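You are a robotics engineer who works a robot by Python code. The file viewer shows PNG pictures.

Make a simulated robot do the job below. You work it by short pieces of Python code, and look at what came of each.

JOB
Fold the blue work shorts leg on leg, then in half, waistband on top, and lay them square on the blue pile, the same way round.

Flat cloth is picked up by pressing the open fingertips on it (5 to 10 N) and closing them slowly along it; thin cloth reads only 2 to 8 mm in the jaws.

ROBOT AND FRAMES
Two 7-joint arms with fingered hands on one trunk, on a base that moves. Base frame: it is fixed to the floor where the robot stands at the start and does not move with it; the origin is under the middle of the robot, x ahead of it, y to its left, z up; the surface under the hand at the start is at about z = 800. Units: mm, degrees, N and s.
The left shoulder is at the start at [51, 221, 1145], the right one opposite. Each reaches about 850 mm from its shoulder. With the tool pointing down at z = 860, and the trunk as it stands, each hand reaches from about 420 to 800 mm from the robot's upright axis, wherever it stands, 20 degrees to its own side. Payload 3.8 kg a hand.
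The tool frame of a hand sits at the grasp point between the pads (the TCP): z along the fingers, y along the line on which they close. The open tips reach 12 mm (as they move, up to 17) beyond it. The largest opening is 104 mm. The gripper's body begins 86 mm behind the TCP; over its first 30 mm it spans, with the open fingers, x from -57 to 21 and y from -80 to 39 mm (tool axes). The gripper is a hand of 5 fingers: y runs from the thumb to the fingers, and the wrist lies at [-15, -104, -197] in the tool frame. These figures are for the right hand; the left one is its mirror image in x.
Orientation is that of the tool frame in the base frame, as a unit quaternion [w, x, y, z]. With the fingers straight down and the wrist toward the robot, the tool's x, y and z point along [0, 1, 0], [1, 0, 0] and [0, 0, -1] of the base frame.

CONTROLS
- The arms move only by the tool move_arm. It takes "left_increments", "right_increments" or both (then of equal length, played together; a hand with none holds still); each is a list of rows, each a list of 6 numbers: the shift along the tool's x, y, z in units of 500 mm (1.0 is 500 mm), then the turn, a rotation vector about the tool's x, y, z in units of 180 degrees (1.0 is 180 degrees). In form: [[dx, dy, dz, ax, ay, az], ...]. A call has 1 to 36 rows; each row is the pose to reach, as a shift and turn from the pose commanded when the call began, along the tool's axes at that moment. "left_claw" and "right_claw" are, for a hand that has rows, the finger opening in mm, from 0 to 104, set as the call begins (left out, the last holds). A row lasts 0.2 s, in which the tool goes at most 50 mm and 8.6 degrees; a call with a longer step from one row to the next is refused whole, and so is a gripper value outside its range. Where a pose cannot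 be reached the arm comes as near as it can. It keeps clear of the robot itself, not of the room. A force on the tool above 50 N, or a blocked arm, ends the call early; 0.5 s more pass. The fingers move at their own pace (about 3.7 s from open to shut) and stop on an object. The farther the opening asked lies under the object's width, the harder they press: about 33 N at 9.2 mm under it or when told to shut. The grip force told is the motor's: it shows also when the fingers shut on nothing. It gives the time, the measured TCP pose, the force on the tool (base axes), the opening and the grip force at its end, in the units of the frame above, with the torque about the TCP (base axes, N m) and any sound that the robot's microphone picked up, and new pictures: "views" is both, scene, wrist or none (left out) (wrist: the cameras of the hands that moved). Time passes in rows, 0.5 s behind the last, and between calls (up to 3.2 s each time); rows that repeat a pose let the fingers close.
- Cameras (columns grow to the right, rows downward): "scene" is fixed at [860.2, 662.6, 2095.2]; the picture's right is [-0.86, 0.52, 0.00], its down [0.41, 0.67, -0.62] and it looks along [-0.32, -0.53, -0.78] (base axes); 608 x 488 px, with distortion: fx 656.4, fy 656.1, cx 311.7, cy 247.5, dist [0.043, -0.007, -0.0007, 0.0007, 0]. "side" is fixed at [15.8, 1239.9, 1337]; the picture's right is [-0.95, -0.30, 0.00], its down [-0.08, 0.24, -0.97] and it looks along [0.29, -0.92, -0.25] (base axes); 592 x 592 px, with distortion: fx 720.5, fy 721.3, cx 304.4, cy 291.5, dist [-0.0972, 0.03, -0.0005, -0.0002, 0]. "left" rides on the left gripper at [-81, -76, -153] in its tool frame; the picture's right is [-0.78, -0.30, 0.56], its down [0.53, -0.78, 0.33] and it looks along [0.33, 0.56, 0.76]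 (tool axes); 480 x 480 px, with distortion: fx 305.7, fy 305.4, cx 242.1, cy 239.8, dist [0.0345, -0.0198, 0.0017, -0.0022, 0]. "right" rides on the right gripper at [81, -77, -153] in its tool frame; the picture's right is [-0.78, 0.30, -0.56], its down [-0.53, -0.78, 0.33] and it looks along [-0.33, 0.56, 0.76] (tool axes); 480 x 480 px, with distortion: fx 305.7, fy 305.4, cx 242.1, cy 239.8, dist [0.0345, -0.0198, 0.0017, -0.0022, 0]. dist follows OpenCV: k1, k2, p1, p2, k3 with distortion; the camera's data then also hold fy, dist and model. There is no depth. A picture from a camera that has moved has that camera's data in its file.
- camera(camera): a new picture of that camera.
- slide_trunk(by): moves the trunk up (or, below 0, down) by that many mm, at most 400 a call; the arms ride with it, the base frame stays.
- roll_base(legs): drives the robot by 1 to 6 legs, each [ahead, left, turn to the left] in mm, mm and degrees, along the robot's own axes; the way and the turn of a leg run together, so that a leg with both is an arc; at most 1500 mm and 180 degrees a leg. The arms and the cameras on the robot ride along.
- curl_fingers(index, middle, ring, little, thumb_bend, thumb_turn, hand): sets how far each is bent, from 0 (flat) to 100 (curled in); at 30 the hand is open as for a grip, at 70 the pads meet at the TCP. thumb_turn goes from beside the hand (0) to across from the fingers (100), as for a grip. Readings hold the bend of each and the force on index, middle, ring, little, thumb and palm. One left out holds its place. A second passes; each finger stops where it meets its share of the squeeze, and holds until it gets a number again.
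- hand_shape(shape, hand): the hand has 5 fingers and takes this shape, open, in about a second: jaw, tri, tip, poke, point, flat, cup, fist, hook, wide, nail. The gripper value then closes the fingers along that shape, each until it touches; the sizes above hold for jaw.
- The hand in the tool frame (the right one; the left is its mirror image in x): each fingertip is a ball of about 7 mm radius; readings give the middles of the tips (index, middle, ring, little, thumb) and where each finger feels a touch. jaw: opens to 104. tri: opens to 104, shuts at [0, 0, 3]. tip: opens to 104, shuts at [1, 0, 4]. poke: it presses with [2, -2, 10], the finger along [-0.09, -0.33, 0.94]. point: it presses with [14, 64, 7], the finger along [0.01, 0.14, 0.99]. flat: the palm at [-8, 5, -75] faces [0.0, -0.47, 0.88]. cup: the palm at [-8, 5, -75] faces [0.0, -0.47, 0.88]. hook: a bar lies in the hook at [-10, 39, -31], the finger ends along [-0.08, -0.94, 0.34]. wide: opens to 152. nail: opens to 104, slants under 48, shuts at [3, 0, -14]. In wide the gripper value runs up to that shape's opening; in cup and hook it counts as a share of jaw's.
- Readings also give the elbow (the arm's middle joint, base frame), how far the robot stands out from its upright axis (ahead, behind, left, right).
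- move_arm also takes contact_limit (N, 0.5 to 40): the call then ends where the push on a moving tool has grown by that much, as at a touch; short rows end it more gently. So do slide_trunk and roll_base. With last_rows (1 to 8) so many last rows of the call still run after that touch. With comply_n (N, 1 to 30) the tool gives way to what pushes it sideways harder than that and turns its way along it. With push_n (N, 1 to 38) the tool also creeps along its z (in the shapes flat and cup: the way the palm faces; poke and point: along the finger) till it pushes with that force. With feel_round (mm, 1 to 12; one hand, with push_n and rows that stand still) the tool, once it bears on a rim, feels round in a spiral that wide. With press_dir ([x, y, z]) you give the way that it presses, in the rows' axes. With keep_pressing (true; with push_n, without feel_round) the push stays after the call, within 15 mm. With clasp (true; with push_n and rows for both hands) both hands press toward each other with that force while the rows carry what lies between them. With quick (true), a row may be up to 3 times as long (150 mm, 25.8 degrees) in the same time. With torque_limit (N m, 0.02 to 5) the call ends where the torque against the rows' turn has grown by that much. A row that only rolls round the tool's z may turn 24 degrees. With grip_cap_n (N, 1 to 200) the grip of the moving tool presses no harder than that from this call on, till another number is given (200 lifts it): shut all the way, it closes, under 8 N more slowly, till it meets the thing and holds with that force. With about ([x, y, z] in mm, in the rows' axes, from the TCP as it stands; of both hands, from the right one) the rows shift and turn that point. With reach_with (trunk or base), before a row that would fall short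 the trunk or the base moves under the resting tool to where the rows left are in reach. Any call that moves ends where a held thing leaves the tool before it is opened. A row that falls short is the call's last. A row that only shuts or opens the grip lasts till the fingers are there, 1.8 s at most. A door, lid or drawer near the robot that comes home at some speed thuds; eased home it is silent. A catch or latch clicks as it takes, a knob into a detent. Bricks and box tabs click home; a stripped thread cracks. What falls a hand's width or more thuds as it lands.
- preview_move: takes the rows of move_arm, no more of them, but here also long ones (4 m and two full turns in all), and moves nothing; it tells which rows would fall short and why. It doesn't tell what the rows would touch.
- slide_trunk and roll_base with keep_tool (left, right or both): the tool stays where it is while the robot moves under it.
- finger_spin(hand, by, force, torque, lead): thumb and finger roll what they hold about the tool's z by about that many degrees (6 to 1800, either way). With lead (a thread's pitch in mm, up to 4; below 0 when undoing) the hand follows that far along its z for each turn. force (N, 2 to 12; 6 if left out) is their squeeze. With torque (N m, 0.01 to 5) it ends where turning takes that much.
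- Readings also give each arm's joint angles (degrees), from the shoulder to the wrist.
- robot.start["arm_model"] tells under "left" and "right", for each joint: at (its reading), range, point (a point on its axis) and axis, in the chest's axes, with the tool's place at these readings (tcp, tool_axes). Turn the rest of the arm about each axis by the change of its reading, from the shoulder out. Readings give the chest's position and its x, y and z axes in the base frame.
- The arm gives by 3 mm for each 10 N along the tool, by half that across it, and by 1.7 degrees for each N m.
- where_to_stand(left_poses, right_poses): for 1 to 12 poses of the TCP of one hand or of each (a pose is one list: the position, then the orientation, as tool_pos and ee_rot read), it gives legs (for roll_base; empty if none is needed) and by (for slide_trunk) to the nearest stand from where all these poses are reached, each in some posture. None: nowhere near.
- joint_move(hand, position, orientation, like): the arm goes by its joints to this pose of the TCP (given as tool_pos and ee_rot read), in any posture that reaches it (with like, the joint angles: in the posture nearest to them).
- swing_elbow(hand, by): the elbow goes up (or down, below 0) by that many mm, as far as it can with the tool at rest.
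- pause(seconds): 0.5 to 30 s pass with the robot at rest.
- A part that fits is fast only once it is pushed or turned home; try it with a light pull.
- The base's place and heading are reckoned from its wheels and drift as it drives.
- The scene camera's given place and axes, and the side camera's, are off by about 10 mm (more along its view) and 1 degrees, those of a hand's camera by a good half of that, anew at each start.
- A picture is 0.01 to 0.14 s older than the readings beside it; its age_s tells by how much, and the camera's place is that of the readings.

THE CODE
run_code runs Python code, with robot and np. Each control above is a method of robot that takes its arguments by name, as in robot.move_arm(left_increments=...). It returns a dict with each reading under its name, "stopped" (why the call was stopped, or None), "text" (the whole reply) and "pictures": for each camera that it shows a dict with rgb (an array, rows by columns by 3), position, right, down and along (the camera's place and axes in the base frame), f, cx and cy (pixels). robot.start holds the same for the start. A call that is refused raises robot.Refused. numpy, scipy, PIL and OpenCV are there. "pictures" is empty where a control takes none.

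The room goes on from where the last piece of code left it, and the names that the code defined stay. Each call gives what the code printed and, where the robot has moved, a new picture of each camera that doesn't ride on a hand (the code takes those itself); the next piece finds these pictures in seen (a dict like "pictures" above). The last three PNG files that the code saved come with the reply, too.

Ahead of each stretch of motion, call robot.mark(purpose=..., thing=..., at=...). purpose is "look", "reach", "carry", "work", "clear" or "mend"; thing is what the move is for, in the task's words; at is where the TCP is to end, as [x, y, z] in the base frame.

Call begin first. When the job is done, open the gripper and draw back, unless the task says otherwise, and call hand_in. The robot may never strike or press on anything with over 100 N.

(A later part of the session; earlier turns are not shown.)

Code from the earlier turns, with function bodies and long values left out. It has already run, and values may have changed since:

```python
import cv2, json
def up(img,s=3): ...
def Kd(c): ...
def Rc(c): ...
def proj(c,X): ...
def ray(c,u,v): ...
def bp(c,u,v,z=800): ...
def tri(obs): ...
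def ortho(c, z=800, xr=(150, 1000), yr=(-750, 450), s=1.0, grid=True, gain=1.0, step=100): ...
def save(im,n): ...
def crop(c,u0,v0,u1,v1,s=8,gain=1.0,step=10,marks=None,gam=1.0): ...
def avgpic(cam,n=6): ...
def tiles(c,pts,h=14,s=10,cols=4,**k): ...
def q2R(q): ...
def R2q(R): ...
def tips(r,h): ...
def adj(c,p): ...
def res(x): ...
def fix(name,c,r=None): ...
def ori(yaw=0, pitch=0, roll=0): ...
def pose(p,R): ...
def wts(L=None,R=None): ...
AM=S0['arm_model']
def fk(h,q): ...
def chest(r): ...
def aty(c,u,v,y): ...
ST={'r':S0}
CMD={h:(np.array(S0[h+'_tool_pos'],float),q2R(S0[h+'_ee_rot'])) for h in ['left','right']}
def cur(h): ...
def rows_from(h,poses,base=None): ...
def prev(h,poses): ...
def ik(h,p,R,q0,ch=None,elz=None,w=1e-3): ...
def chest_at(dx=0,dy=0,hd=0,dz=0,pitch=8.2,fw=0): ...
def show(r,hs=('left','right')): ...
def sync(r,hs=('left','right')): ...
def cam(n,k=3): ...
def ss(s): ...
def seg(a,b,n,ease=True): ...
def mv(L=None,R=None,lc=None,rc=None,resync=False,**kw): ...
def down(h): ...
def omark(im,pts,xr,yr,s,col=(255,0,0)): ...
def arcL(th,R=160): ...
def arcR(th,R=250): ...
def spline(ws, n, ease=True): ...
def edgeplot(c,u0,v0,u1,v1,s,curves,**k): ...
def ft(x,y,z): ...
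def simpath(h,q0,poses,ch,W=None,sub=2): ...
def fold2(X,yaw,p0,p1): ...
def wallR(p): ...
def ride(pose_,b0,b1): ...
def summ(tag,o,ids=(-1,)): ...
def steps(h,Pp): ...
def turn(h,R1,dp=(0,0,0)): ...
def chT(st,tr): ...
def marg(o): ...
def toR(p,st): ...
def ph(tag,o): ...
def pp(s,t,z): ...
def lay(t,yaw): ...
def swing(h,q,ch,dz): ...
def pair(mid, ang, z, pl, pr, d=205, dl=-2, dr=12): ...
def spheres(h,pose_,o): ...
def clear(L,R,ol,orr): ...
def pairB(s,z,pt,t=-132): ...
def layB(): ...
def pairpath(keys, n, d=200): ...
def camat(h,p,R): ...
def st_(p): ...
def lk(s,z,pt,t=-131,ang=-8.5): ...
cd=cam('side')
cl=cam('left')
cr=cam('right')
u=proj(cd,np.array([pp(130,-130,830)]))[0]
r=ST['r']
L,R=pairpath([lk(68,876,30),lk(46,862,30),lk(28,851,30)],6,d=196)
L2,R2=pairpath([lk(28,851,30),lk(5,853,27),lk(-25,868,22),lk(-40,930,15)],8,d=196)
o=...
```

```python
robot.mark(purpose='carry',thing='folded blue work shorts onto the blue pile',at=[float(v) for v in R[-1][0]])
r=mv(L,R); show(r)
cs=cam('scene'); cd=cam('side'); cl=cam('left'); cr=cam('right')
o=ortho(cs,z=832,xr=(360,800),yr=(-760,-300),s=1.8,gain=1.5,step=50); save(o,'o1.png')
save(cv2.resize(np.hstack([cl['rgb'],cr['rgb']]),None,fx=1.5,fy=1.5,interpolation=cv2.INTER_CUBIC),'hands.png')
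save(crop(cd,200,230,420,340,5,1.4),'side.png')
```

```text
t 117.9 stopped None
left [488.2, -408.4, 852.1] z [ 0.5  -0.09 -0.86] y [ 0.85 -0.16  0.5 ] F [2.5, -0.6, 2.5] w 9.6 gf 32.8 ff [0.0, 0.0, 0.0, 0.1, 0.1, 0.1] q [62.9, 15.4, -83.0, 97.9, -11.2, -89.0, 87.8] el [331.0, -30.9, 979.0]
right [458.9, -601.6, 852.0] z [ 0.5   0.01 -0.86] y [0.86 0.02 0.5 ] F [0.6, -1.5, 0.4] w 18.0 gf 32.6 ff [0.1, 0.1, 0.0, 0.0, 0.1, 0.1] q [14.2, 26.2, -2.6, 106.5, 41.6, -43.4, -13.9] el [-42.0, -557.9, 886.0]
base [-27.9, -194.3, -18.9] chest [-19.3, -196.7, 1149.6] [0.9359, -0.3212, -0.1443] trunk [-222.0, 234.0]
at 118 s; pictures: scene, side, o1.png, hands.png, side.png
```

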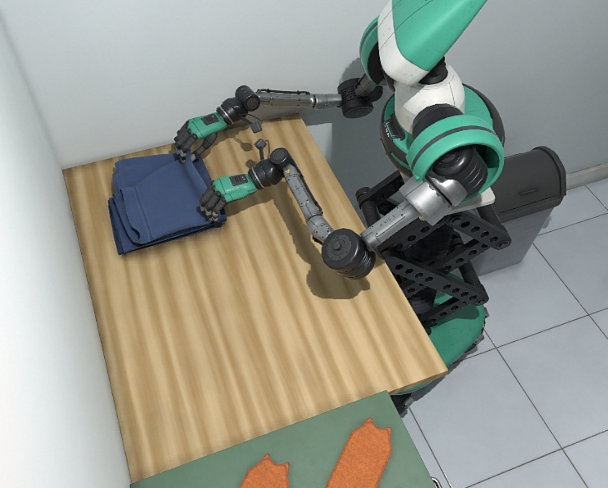

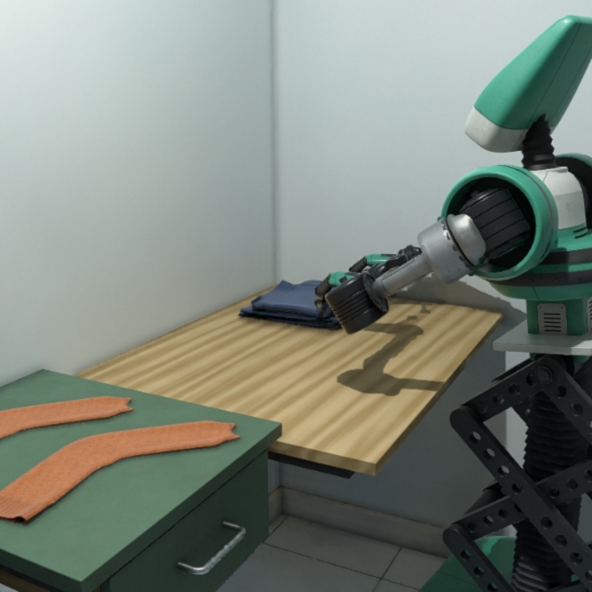

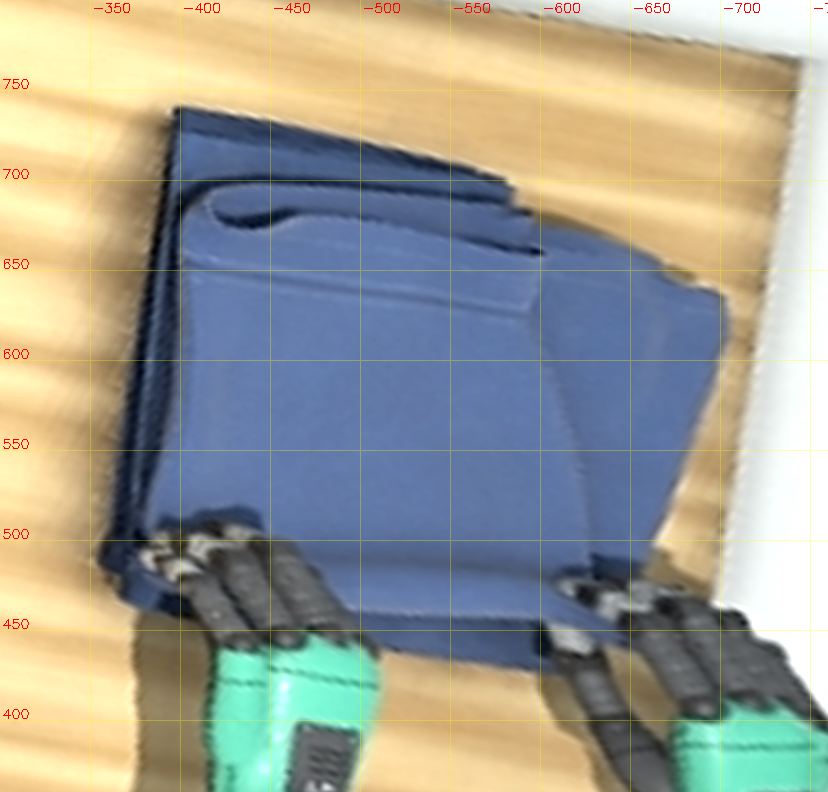

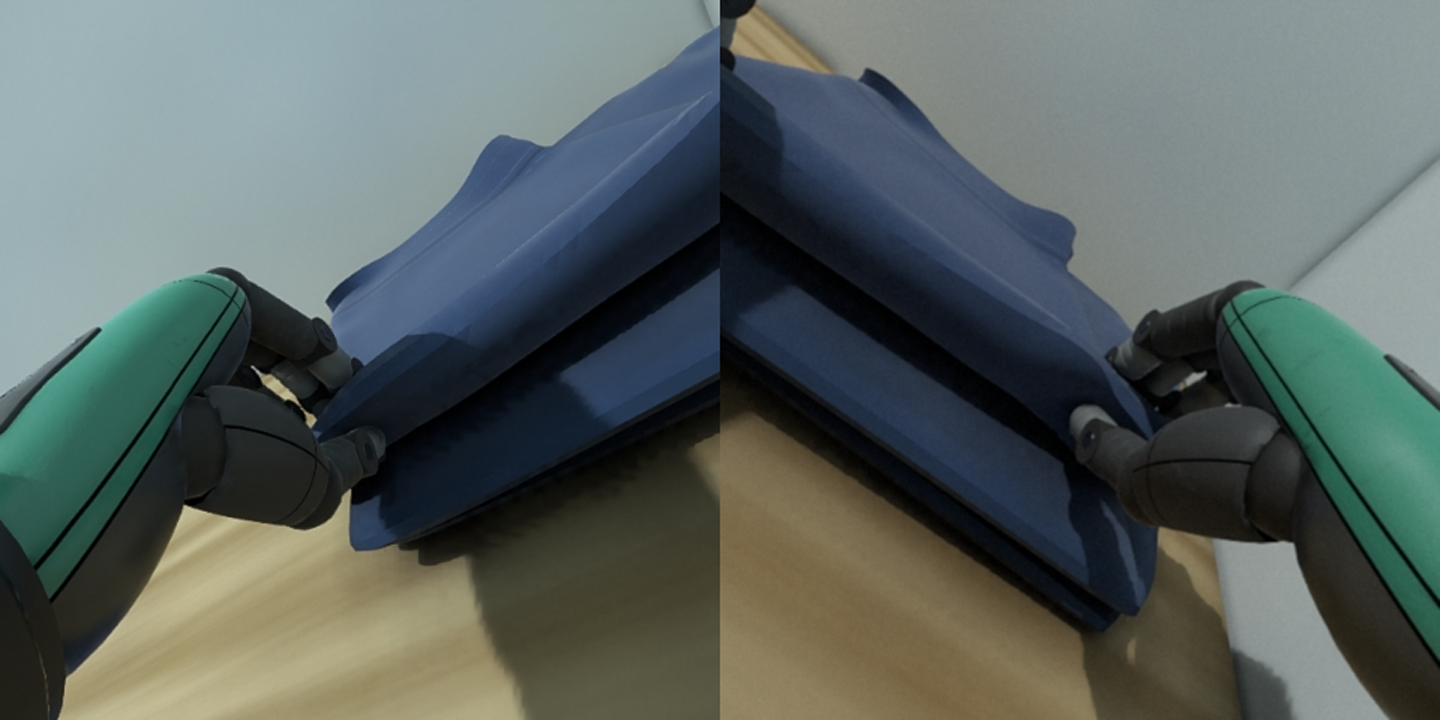

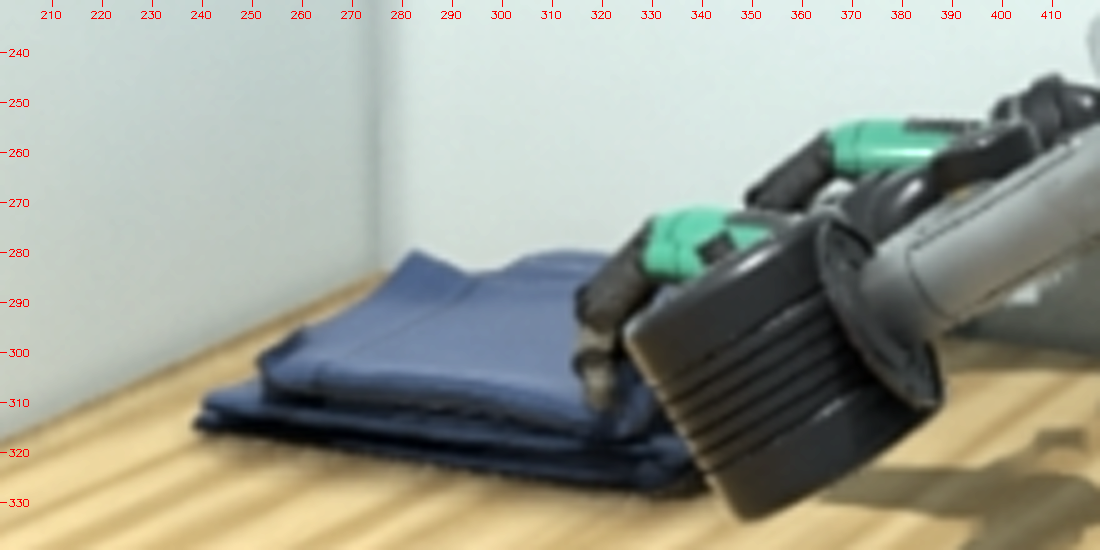

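```python
r=ST['r']
L1,R1=pairpath([lk(28,851,30),lk(24,853,28),lk(17,857,25)],9,d=196)
for tR,yR,pR in [((420,-540,950),-5,25),((430,-520,950),-10,30),((430,-540,940),0,30),((430,-530,945),-12,25)]:
    R2=spline([R1[-1],(R1[-1][0]+[-14,6,25],ori(0,25)),(np.array(tR,float),ori(yR,pR))],8)
    o=simpath('right',r['right_joint angles'],R1+R2,chest(r))
    print(tR,yR,pR,[int(wallR(x[2])) for x in o],[int(wallR(x[3])) for x in o][-8:],o[-1][0].round(0),o[-1][2].round(0))
L2=spline([L1[-1],(L1[-1][0]+[-14,6,25],ori(-10.5,25)),(np.array([450,-320,950.]),ori(-12,25))],8)
o=simpath('left',r['left_joint angles'],L1+L2,chest(r)); print(o[-1],max(x[1] for x in o))
print(clear(L1+L2,R1+R2,[60]*17,[60]*17))
```

```text
(420, -540, 950) -5 25 [87, 87, 86, 85, 85, 84, 83, 82, 82, 81, 81, 82, 85, 88, 93, 97, 100] [81, 85, 92, 103, 115, 129, 143, 153] [ 18.  23.  -5. 128.  23. -71.   9.] [ -20. -550.  884.]
(430, -520, 950) -10 30 [87, 87, 86, 85, 85, 84, 83, 82, 82, 81, 81, 87, 95, 106, 117, 129, 138] [81, 86, 98, 114, 134, 155, 175, 190] [ 15.  16.  -9. 130.   9. -67.  12.] [ -20. -512.  868.]
(430, -540, 940) 0 30 [87, 87, 86, 85, 85, 84, 83, 82, 82, 81, 81, 82, 84, 87, 91, 96, 100] [81, 84, 89, 97, 106, 118, 129, 138] [ 14.  24.  -3. 126.  29. -60.   1.] [ -37. -548.  881.]
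(430, -530, 945) -12 25 [87, 87, 86, 85, 85, 84, 83, 82, 82, 81, 81, 86, 93, 102, 112, 121, 128] [81, 86, 97, 113, 133, 153, 172, 186] [ 19.  18. -10. 128.   9. -73.  14.] [  -5. -524.  875.]
(array([  65.31831425,   30.89375764,  -72.22697579,  126.49276858,
          2.82072888, -101.45883485,   78.22828128]), np.float64(0.00022210012105122756), array([ 345.46780203,   44.82020644, 1007.41077419]), array([ 278.95529993, -268.27068789, 1084.66904761])) 0.21778120607399865
Traceback (most recent call last):
  File "code67", line 9, in <module>
    print(clear(L1+L2,R1+R2,[60]*17,[60]*17))
          ~~~~~^^^^^^^^^^^^^^^^^^^^^^^^^^^^^
  File "code47", line 11, in clear
    p,r1=spheres('left',a,c); q,r2=spheres('right',b,d)
         ~~~~~~~^^^^^^^^^^^^
  File "code47", line 6, in spheres
    c=pose_[0]+S[:,:3]@pose_[1].T; fa=[o[2]+(o[3]-o[2])*s for s in np.linspace(0,1,7)]
                                       ~^^^
TypeError: 'int' object is not subscriptable
at 118 s; pictures: none, as the robot has not moved
```

```python
robot.mark(purpose='clear',thing='folded blue work shorts',at=[float(v) for v in R1[-1][0]])
r=mv(L1,R1,lc=66,rc=70); show(r)
cs=cam('scene'); cd=cam('side'); cl=cam('left'); cr=cam('right')
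o=ortho(cs,z=832,xr=(360,800),yr=(-760,-300),s=1.8,gain=1.5,step=50); save(o,'o1.png')
save(cv2.resize(np.hstack([cl['rgb'],cr['rgb']]),None,fx=1.5,fy=1.5,interpolation=cv2.INTER_CUBIC),'hands.png')
save(crop(cd,200,230,420,340,5,1.4),'side.png')
print([st_(p) for p in tips(r,'left')],[st_(p) for p in tips(r,'right')])
```

```text
t 120.8 stopped None
left [476.9, -406.8, 857.0] z [ 0.42 -0.08 -0.9 ] y [ 0.89 -0.16  0.43] F [0.3, 0.2, 0.0] w 68.0 gf 0.0 ff [0.0, 0.0, 0.1, 0.0, 0.0, 0.1] q [63.6, 15.5, -80.9, 99.9, -5.2, -91.1, 86.0] el [333.1, -32.0, 982.9]
right [447.9, -599.1, 858.3] z [ 0.42  0.01 -0.91] y [0.91 0.03 0.42] F [-0.6, -1.5, -0.1] w 73.6 gf 0.1 ff [0.0, 0.1, 0.1, 0.0, 0.0, 0.0] q [15.7, 27.7, -2.9, 108.9, 39.9, -51.3, -10.1] el [-38.0, -565.9, 891.0]
base [-27.9, -194.3, -18.9] chest [-19.5, -196.8, 1149.7] [0.936, -0.3213, -0.1441] trunk [-222.0, 234.0]
[array([ 53., -40., 871.]), array([ 53., -24., 870.]), array([ 52.,  -6., 874.]), array([ 49.,   8., 887.]), array([-21., -33., 837.])] [array([  56., -214.,  872.]), array([  59., -232.,  872.]), array([  61., -249.,  876.]), array([  59., -264.,  889.]), array([ -19., -235.,  837.])]
at 121 s; pictures: scene, side, o1.png, hands.png, side.png
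```

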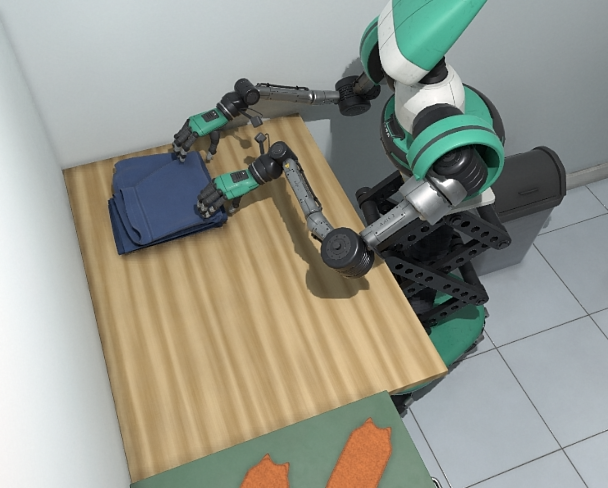

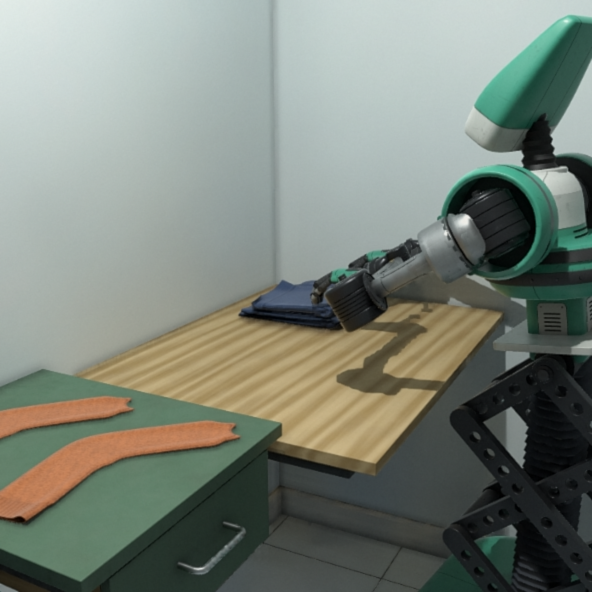

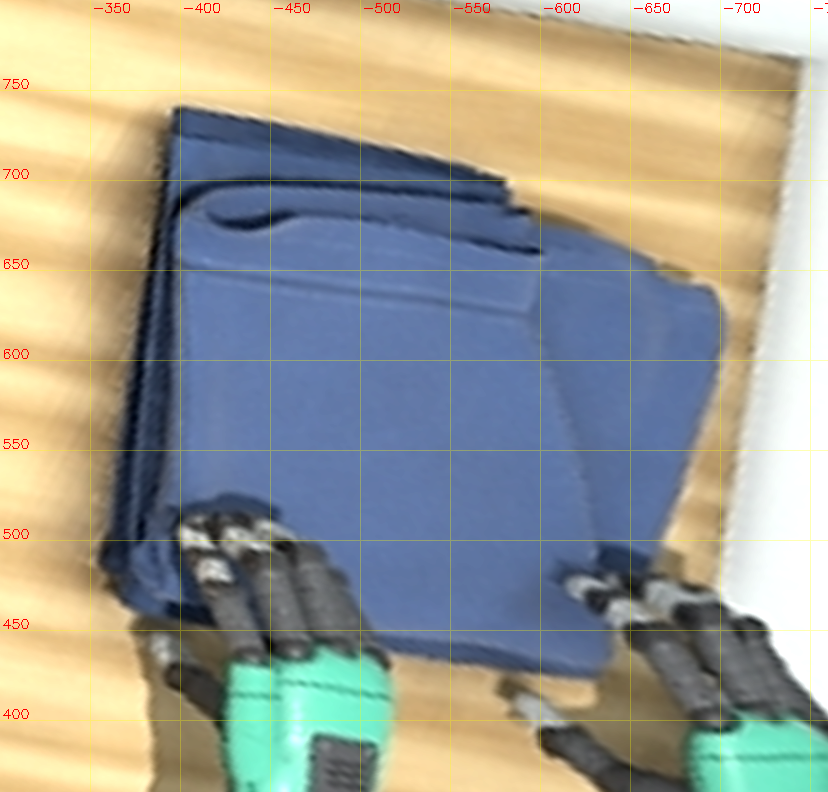

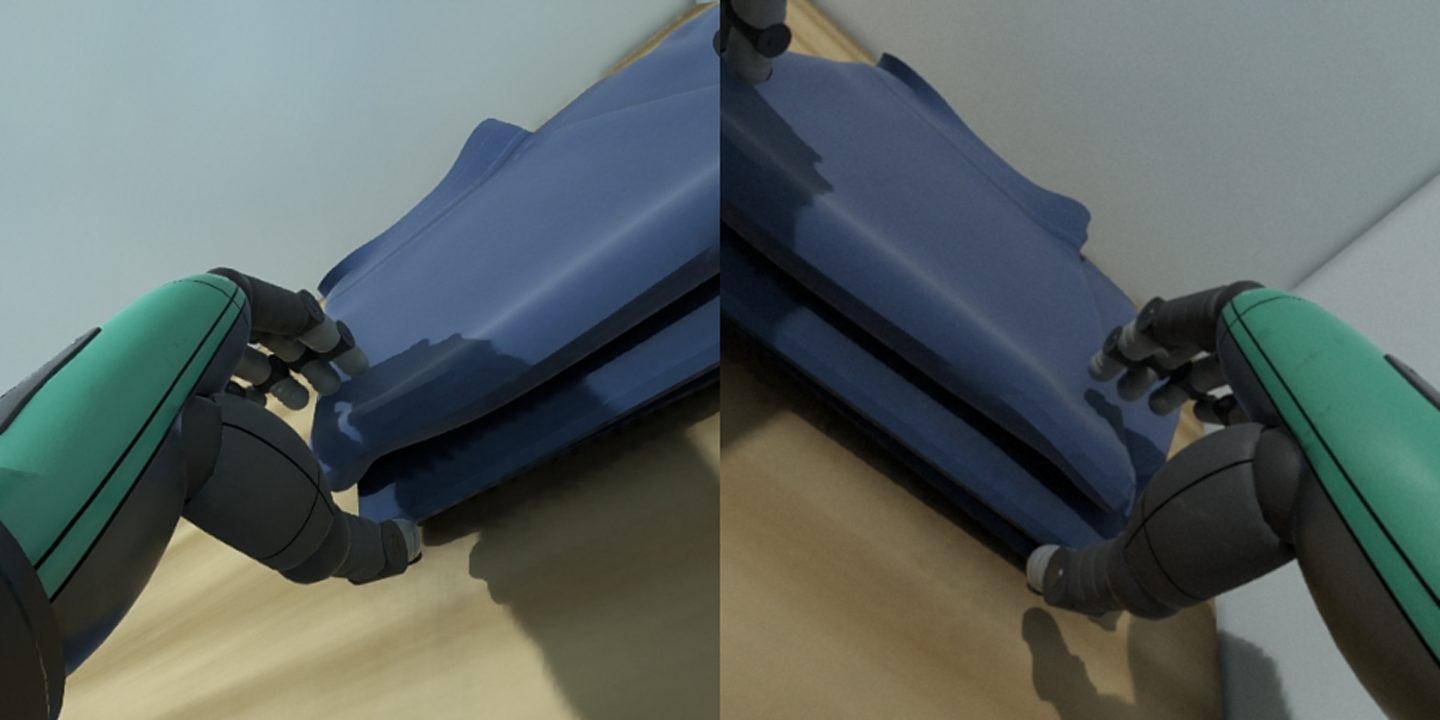

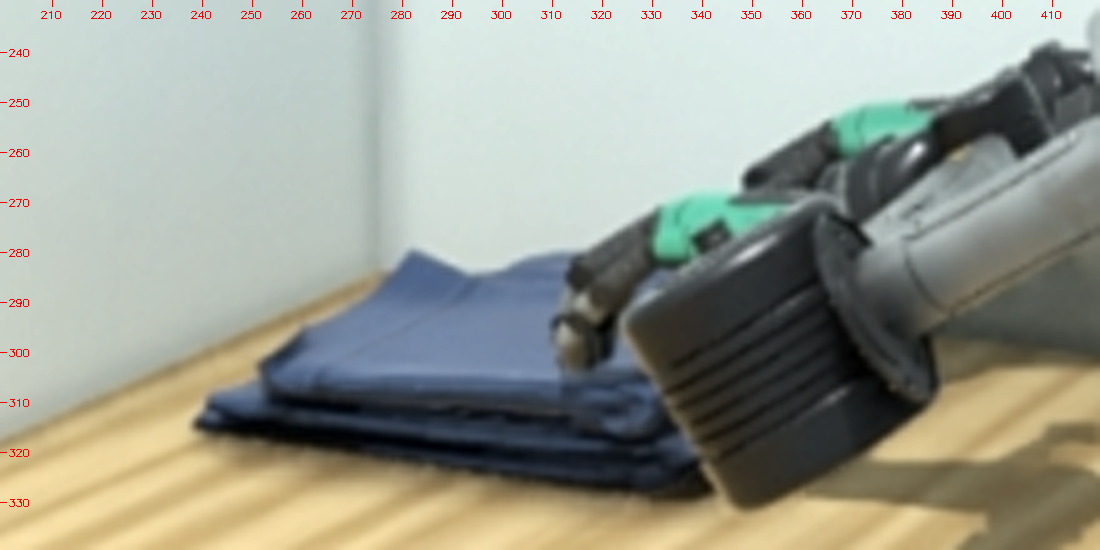

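```python
R2=spline([R1[-1],(R1[-1][0]+[-8,5,25],ori(0,25)),(np.array((420,-535,960),float),ori(-8,24))],7)
L2=spline([L1[-1],(L1[-1][0]+[-8,5,25],ori(-10.5,25)),(np.array([450,-330,960.]),ori(-12,24))],7)
oR=simpath('right',r['right_joint angles'],R2,chest(r)); oL=simpath('left',r['left_joint angles'],L2,chest(r))
print([int(wallR(x[2])) for x in oR], clear(L2,R2,oL,oR), steps('left',L2),steps('right',R2))
assert min(wallR(x[2]) for x in oR)>72
robot.mark(purpose='clear',thing='folded blue work shorts',at=[float(v) for v in R2[-1][0]])
r=mv(L2,R2); show(r)
cs=cam('scene'); cd=cam('side'); cl=cam('left'); cr=cam('right')
o=ortho(cs,z=840,xr=(360,800),yr=(-760,-300),s=1.8,gain=1.5,step=50); save(o,'o1.png')
save(cv2.resize(np.hstack([cl['rgb'],cr['rgb']]),None,fx=1.5,fy=1.5,interpolation=cv2.INTER_CUBIC),'hands.png')
save(crop(cd,200,230,420,340,5,1.4),'side.png')
```

```text
[81, 82, 85, 89, 95, 101, 105] [6, 3, 1, 0, -1, -1, -1] (np.float64(23.5), np.float64(0.4)) (np.float64(22.3), np.float64(1.8))
t 122.7 stopped None
left [449.7, -329.7, 960.2] z [ 0.4  -0.09 -0.91] y [ 0.89 -0.19  0.41] F [0.5, 0.3, -0.1] w 68.0 gf 0.1 ff [0.0, 0.1, 0.1, 0.1, 0.0, 0.0] q [66.9, 28.6, -71.1, 125.1, 5.0, -102.9, 77.3] el [350.0, 32.1, 1010.9]
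right [420.0, -534.4, 960.7] z [ 0.4  -0.05 -0.91] y [ 0.9  -0.13  0.41] F [-0.1, -0.9, -0.2] w 73.6 gf 0.0 ff [0.0, 0.1, 0.0, 0.0, 0.1, 0.1] q [20.9, 21.6, -7.2, 129.6, 18.3, -75.7, 11.9] el [-4.0, -545.9, 883.1]
base [-27.9, -194.3, -18.9] chest [-19.1, -196.8, 1148.9] [0.9358, -0.3213, -0.1451] trunk [-222.0, 234.0]
at 123 s; pictures: scene, side, o1.png, hands.png, side.png
```

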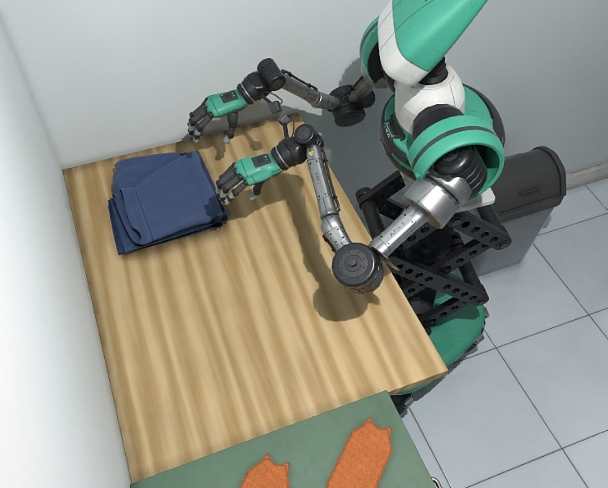

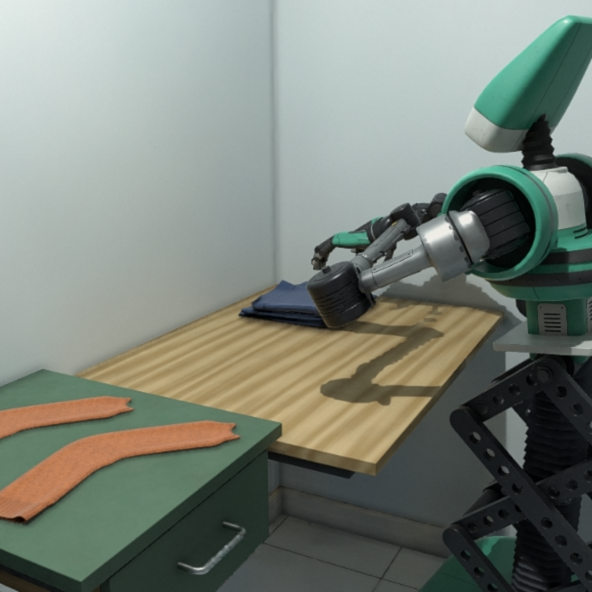

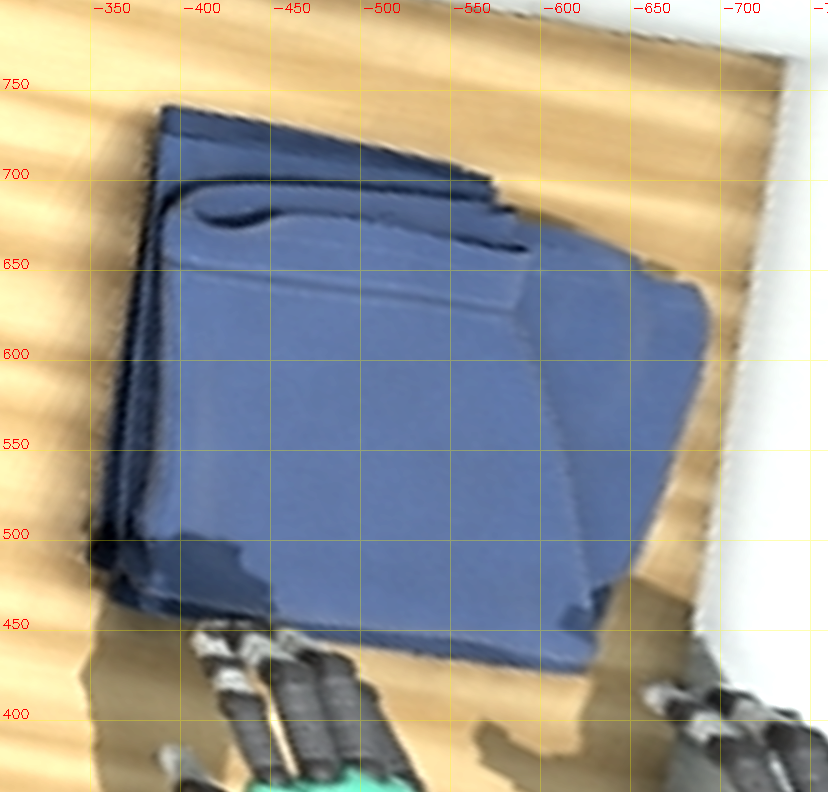

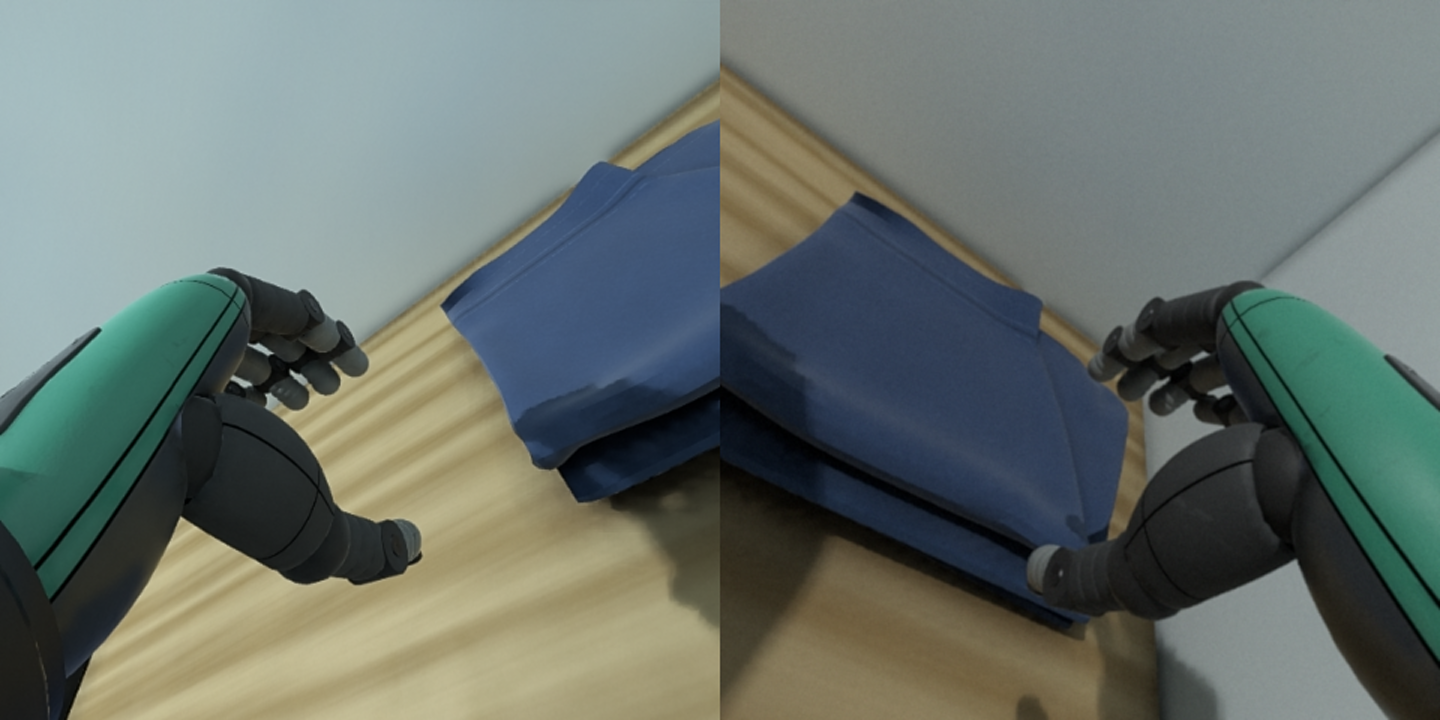

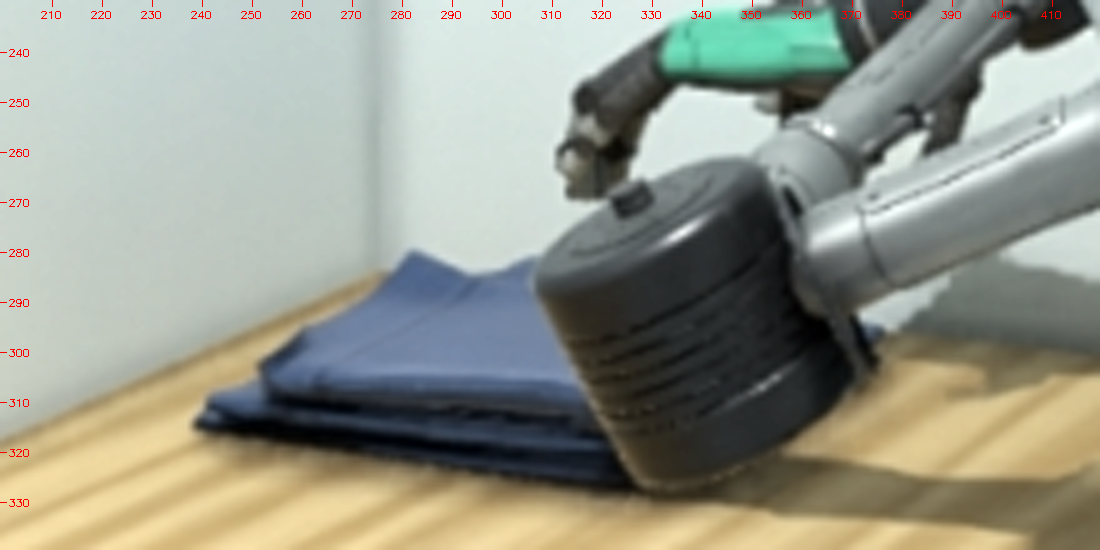

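```python
cs=cam('scene',6); cd=cam('side',6)
save(crop(cs,95,135,245,265,7,1.6),'a.png')
save(crop(cl,280,85,480,345,4,1.5),'b.png')
save(crop(cr,0,110,300,430,3,2.0),'c.png')
```

```text
at 123 s; pictures: a.png, b.png, c.png
```

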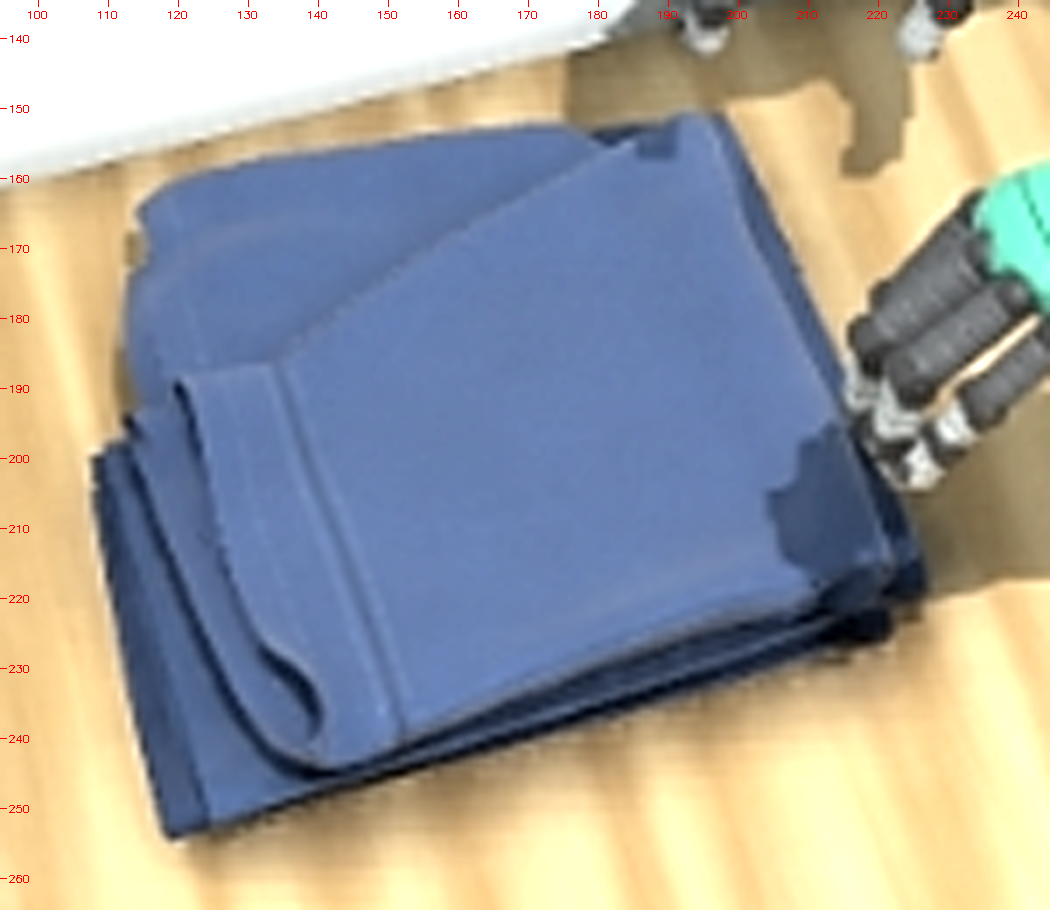

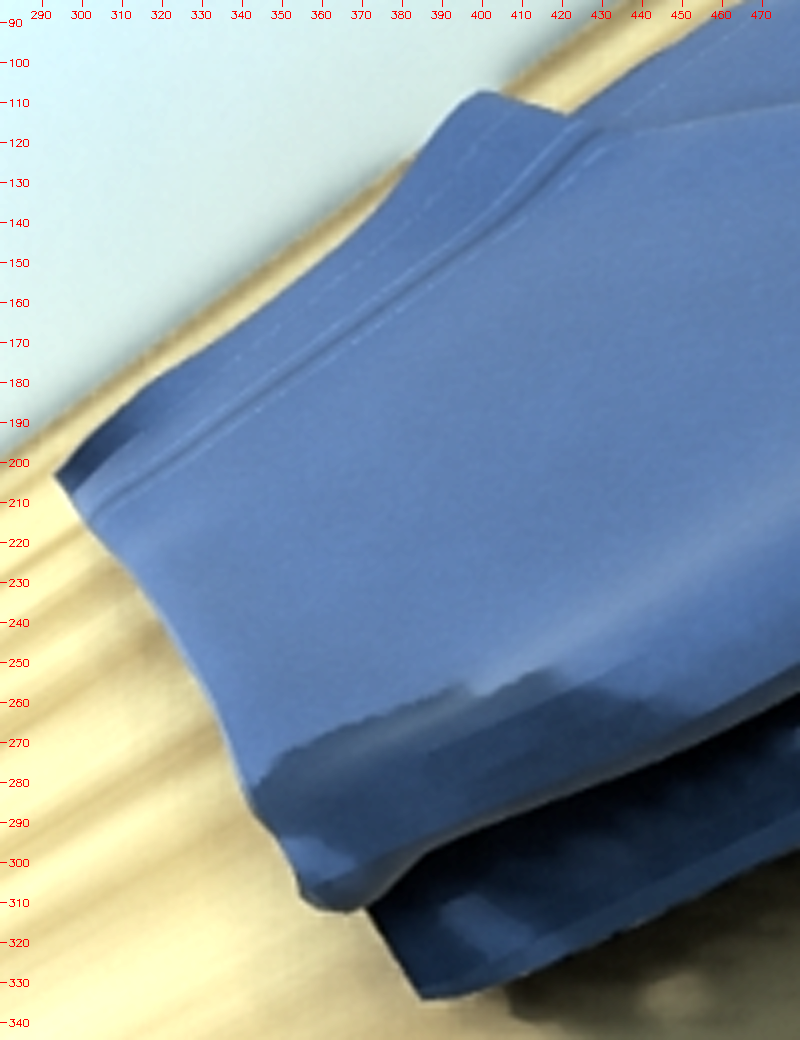

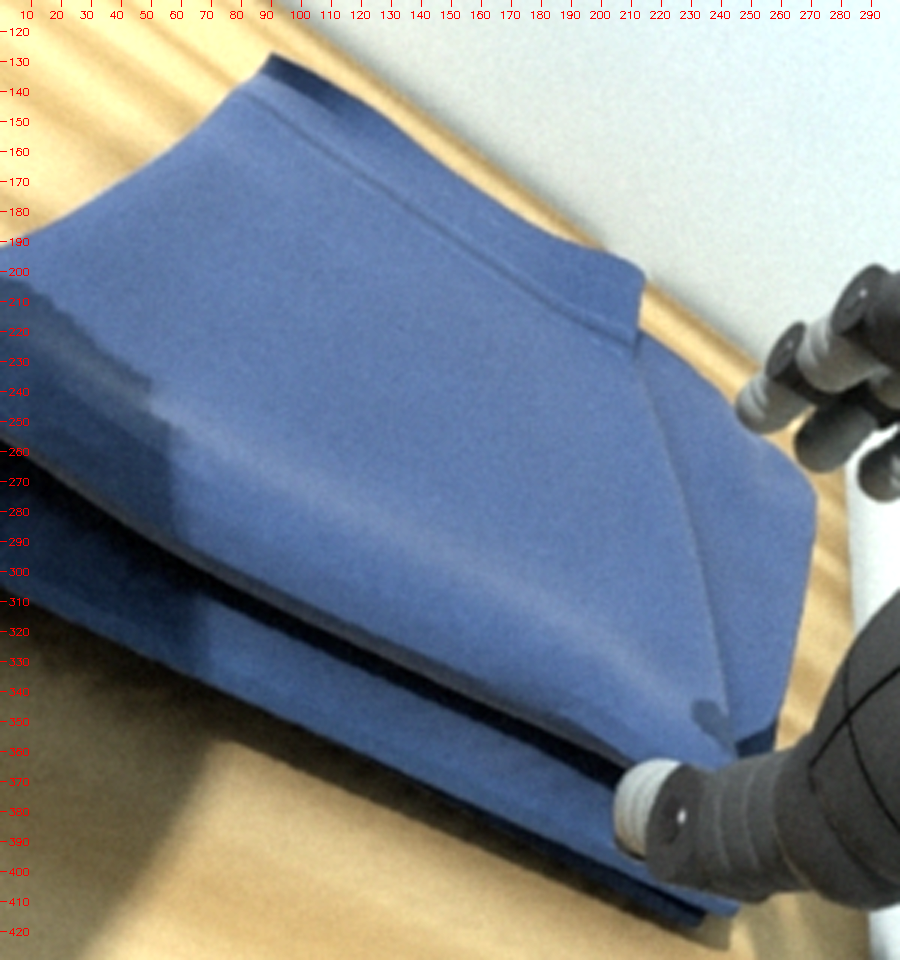

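```python
pts={'wb right corner':[(cs,120.3,189),(cl,400,107),(cr,214,200),(cd,282.3,279.8)],
'wb seam right':[(cs,134,186.5),(cl,429,117),(cr,210,228),(cd,294,285)],
'wb left tip':[(cs,140,238),(cl,293,203),(cr,90,128)],
'wb seam left':[(cs,152.5,239.5),(cl,302,214),(cr,79,139),(cd,262.5,304.5)],
'fold left':[(cs,220,218),(cl,360,310)],
'pile near left':[(cs,226.5,218),(cl,386,334)],
'fold right':[(cs,194,151.5),(cr,243,372)],
}
for k,v in pts.items():
    X,e=tri(v); print(k,X.round(0),st_(X),e)
for k,(u,v,z) in {'pile far-left':(123.5,252,826),'pile far-left bottom':(118.5,254,803),'lower wb corner right':(113,194,845),'lower wb left':(137,243,842),'pile wb right':(111,199,824),'hem corner':(115,164,815),'fold right':(194,151.5,842)}.items():
    print(k,st_(bp(cs,u,v,z)))
```

```text
wb right corner [ 667. -568.  871.] [ 229. -162.  871.] [array([-1.6, -1.5]), array([-2.1,  3.5]), array([-2.7,  2.7]), array([ 0.4, -1.3])]
wb seam right [ 632. -575.  855.] [ 196. -175.  855.] [array([-2.1, -1.1]), array([-1.3,  3.3]), array([-2. , -0.2]), array([ 1.6, -0.3])]
wb left tip [ 682. -398.  861.] [216.   8. 861.] [array([-0.7, -0.8]), array([-1.3,  0.1]), array([-1.4,  1.8])]
wb seam left [ 659. -394.  849.] [193.   8. 849.] [array([-2.7, -1.7]), array([-2.1,  2.9]), array([-4.4,  4. ]), array([ 0.2, -1.2])]
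fold left [ 483. -374.  844.] [ 16.  -0. 844.] [array([-1.1, -0.7]), array([-0.4,  4. ])]
pile near left [ 463. -378.  827.] [ -2.  -8. 827.] [array([-0.8, -0.5]), array([-0.2,  3. ])]
fold right [ 441. -613.  858.] [  14. -243.  858.] [array([-0.7, -1.2]), array([-3.9,  0.9])]
pile far-left [262.  10. 826.]
pile far-left bottom [275.  -8. 803.]
lower wb corner right [ 247. -171.  845.]
lower wb left [225.   7. 842.]
pile wb right [ 256. -177.  824.]
hem corner [ 221. -311.  815.]
fold right [  11. -255.  842.]
at 123 s; pictures: none, as the robot has not moved
```

```python
r=ST['r']
def flatpose(s,t,z,yaw,pt,tip=np.array([-11,106,-19.])):
    Rm=ori(yaw,pt); return (pp(s,t,z)-Rm@tip,Rm)
for yaw,pt in [(-8,12),(-8,16),(-12,14),(-4,14)]:
    ws=[CMD['right'],flatpose(150,-158,915,yaw,pt+3),flatpose(212,-160,880,yaw,pt),flatpose(236,-160,852,yaw,pt)]
    Pp=spline(ws,12)
    oR=simpath('right',r['right_joint angles'],Pp,chest(r)); oL=simpath('left',r['left_joint angles'],[CMD['left']]*12,chest(r))
    print(yaw,pt,Pp[-1][0].round(0),[int(wallR(x[2])) for x in oR],max(x[1] for x in oR).round(1),oR[-1][0].round(0),oR[-1][2].round(0),oR[-1][3].round(0),clear([CMD['left']]*12,Pp,oL,oR),steps('right',Pp))
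```

```text
-8 12 [ 577. -542.  811.] [109, 113, 116, 121, 125, 130, 136, 140, 145, 149, 152, 155] 0.3 [ 43.   9. -19.  76.  14. -57.   7.] [ 110. -516.  920.] [ 433. -537.  983.] [-2, 0, 8, 22, 40, 59, 65, 62, 65, 69, 71, 75] (np.float64(22.9), np.float64(1.7))
-8 16 [ 580. -543.  805.] [110, 113, 118, 122, 127, 132, 138, 142, 146, 150, 153, 156] 0.1 [ 40.  10. -19.  77.  13. -51.   7.] [ 100. -513.  912.] [ 425. -536.  965.] [-2, 1, 11, 26, 44, 64, 67, 68, 69, 70, 74, 78] (np.float64(23.1), np.float64(1.0))
-12 14 [ 580. -536.  808.] [111, 116, 122, 128, 135, 142, 147, 152, 156, 160, 163, 166] 0.1 [ 41.   8. -20.  77.   7. -55.  13.] [ 108. -505.  914.] [ 431. -520.  974.] [-4, -2, 5, 20, 40, 50, 53, 50, 53, 55, 59, 64] (np.float64(23.2), np.float64(1.5))
-4 14 [ 577. -549.  808.] [108, 110, 112, 114, 117, 121, 126, 130, 135, 139, 143, 146] 0.3 [ 42.  11. -19.  75.  20. -53.   1.] [ 104. -523.  919.] [ 427. -554.  974.] [0, 5, 14, 28, 45, 63, 82, 80, 82, 84, 86, 89] (np.float64(23.0), np.float64(1.5))
at 123 s; pictures: none, as the robot has not moved
```

```python
yaw,pt=-4,14
robot.mark(purpose='reach',thing='curled corner of the waistband',at=[float(v) for v in flatpose(205,-160,884,yaw,pt)[0]])
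r=robot.hand_shape(shape='flat',hand='right'); ST['r']=r
T=np.array(r['right_fingertips'],float); print(T)
Rm=ori(yaw,pt); print((T@Rm.T).round(0))
```

```text
[[ 10.7  93.3 -22.9]
 [-11.  100.1 -14.6]
 [-32.6  96.2 -22.5]
 [-53.   71.3 -30.5]
 [ 46.8  53.9 -46. ]]
[[ 86.   5.  45.]
 [ 93. -18.  38.]
 [ 85. -39.  45.]
 [ 58. -57.  47.]
 [ 44.  44.  58.]]
at 124 s; pictures: scene, side
```

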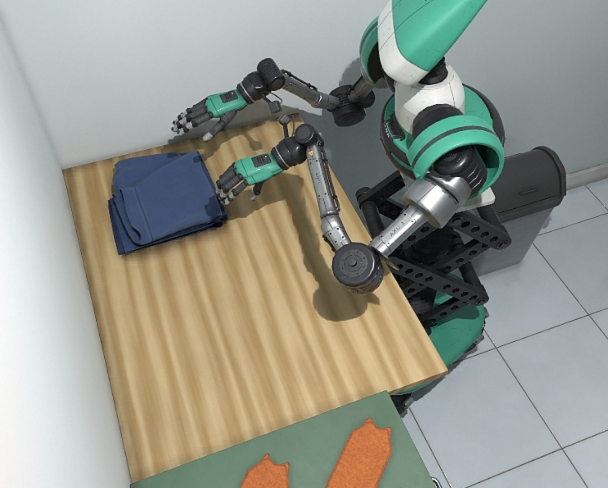

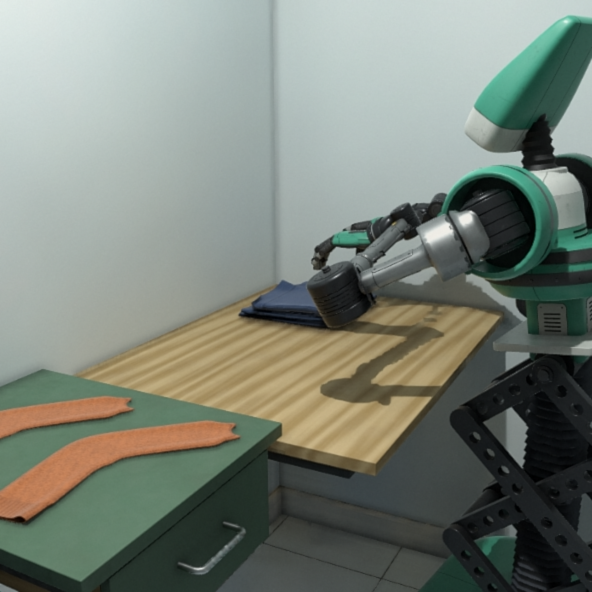

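```python
tip=T[1]
ws=[CMD['right'],flatpose(150,-160,920,yaw,pt+3,tip),flatpose(214,-159,884,yaw,pt,tip)]
Pa=spline(ws,8); print(steps('right',Pa))
r=mv(None,Pa); show(r); print([st_(p) for p in tips(r,'right')])
Pb=spline([Pa[-1],flatpose(230,-159,866,yaw,pt,tip),flatpose(234,-159,845,yaw,pt,tip)],9,ease=False)
robot.mark(purpose='work',thing='pat the waistband of the shorts flat',at=[float(v) for v in Pb[-1][0]])
r=mv(None,Pb,contact_limit=3.5); show(r); print([st_(p) for p in tips(r,'right')])
cs=cam('scene'); cd=cam('side'); cl=cam('left'); cr=cam('right')
save(crop(cs,95,135,245,265,6,1.6),'a.png')
save(cv2.resize(np.hstack([cl['rgb'],cr['rgb']]),None,fx=1.5,fy=1.5,interpolation=cv2.INTER_CUBIC),'hands.png')
save(crop(cd,200,230,420,340,5,1.4),'side.png')
```

```text
(np.float64(27.9), np.float64(2.0))
t 125.7 stopped None
left [449.7, -330.1, 960.2] z [ 0.4  -0.09 -0.91] y [ 0.89 -0.19  0.41] F [0.1, 0.2, -0.2] w 68.0 gf 0.1 ff [0.1, 0.0, 0.1, 0.0, 0.0, 0.0] q [67.0, 28.5, -71.2, 125.0, 5.0, -102.9, 77.3] el [349.9, 31.0, 1010.9]
right [559.6, -544.1, 846.1] z [ 0.24 -0.02 -0.97] y [ 0.97 -0.06  0.24] F [-0.6, -0.8, 0.1] w 96.0 gf 0.0 ff [0.0, 0.0, 0.0, 0.0, 0.1, 0.0] q [40.9, 13.1, -18.2, 84.5, 20.0, -61.0, 2.5] el [96.0, -530.9, 916.9]
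base [-27.9, -194.3, -18.9] chest [-19.1, -196.8, 1148.9] [0.9358, -0.3213, -0.1451] trunk [-222.0, 234.0]
[array([ 206., -135.,  893.]), array([ 219., -157.,  891.]), array([ 210., -180.,  893.]), array([ 187., -205.,  896.]), array([ 159., -112.,  906.])]
t 128.0 stopped None
left [449.6, -330.1, 960.4] z [ 0.4  -0.09 -0.91] y [ 0.89 -0.19  0.41] F [0.2, 0.1, 0.1] w 68.0 gf 0.1 ff [0.0, 0.0, 0.1, 0.0, 0.1, 0.0] q [66.9, 28.4, -71.2, 124.9, 5.0, -102.9, 77.3] el [349.9, 31.0, 1010.9]
right [579.4, -547.9, 807.8] z [ 0.24 -0.02 -0.97] y [ 0.97 -0.06  0.24] F [0.0, -0.2, 1.1] w 96.0 gf 0.1 ff [0.1, 0.0, 0.1, 0.0, 0.0, 0.0] q [42.8, 12.2, -20.7, 74.6, 20.6, -52.7, 1.7] el [105.0, -527.9, 922.1]
base [-27.9, -194.3, -18.9] chest [-19.6, -196.7, 1149.3] [0.9359, -0.3213, -0.1443] trunk [-222.0, 234.0]
[array([ 226., -136.,  856.]), array([ 239., -158.,  853.]), array([ 230., -181.,  855.]), array([ 207., -205.,  858.]), array([ 179., -112.,  867.])]
at 128 s; pictures: scene, side, a.png, hands.png, side.png
```

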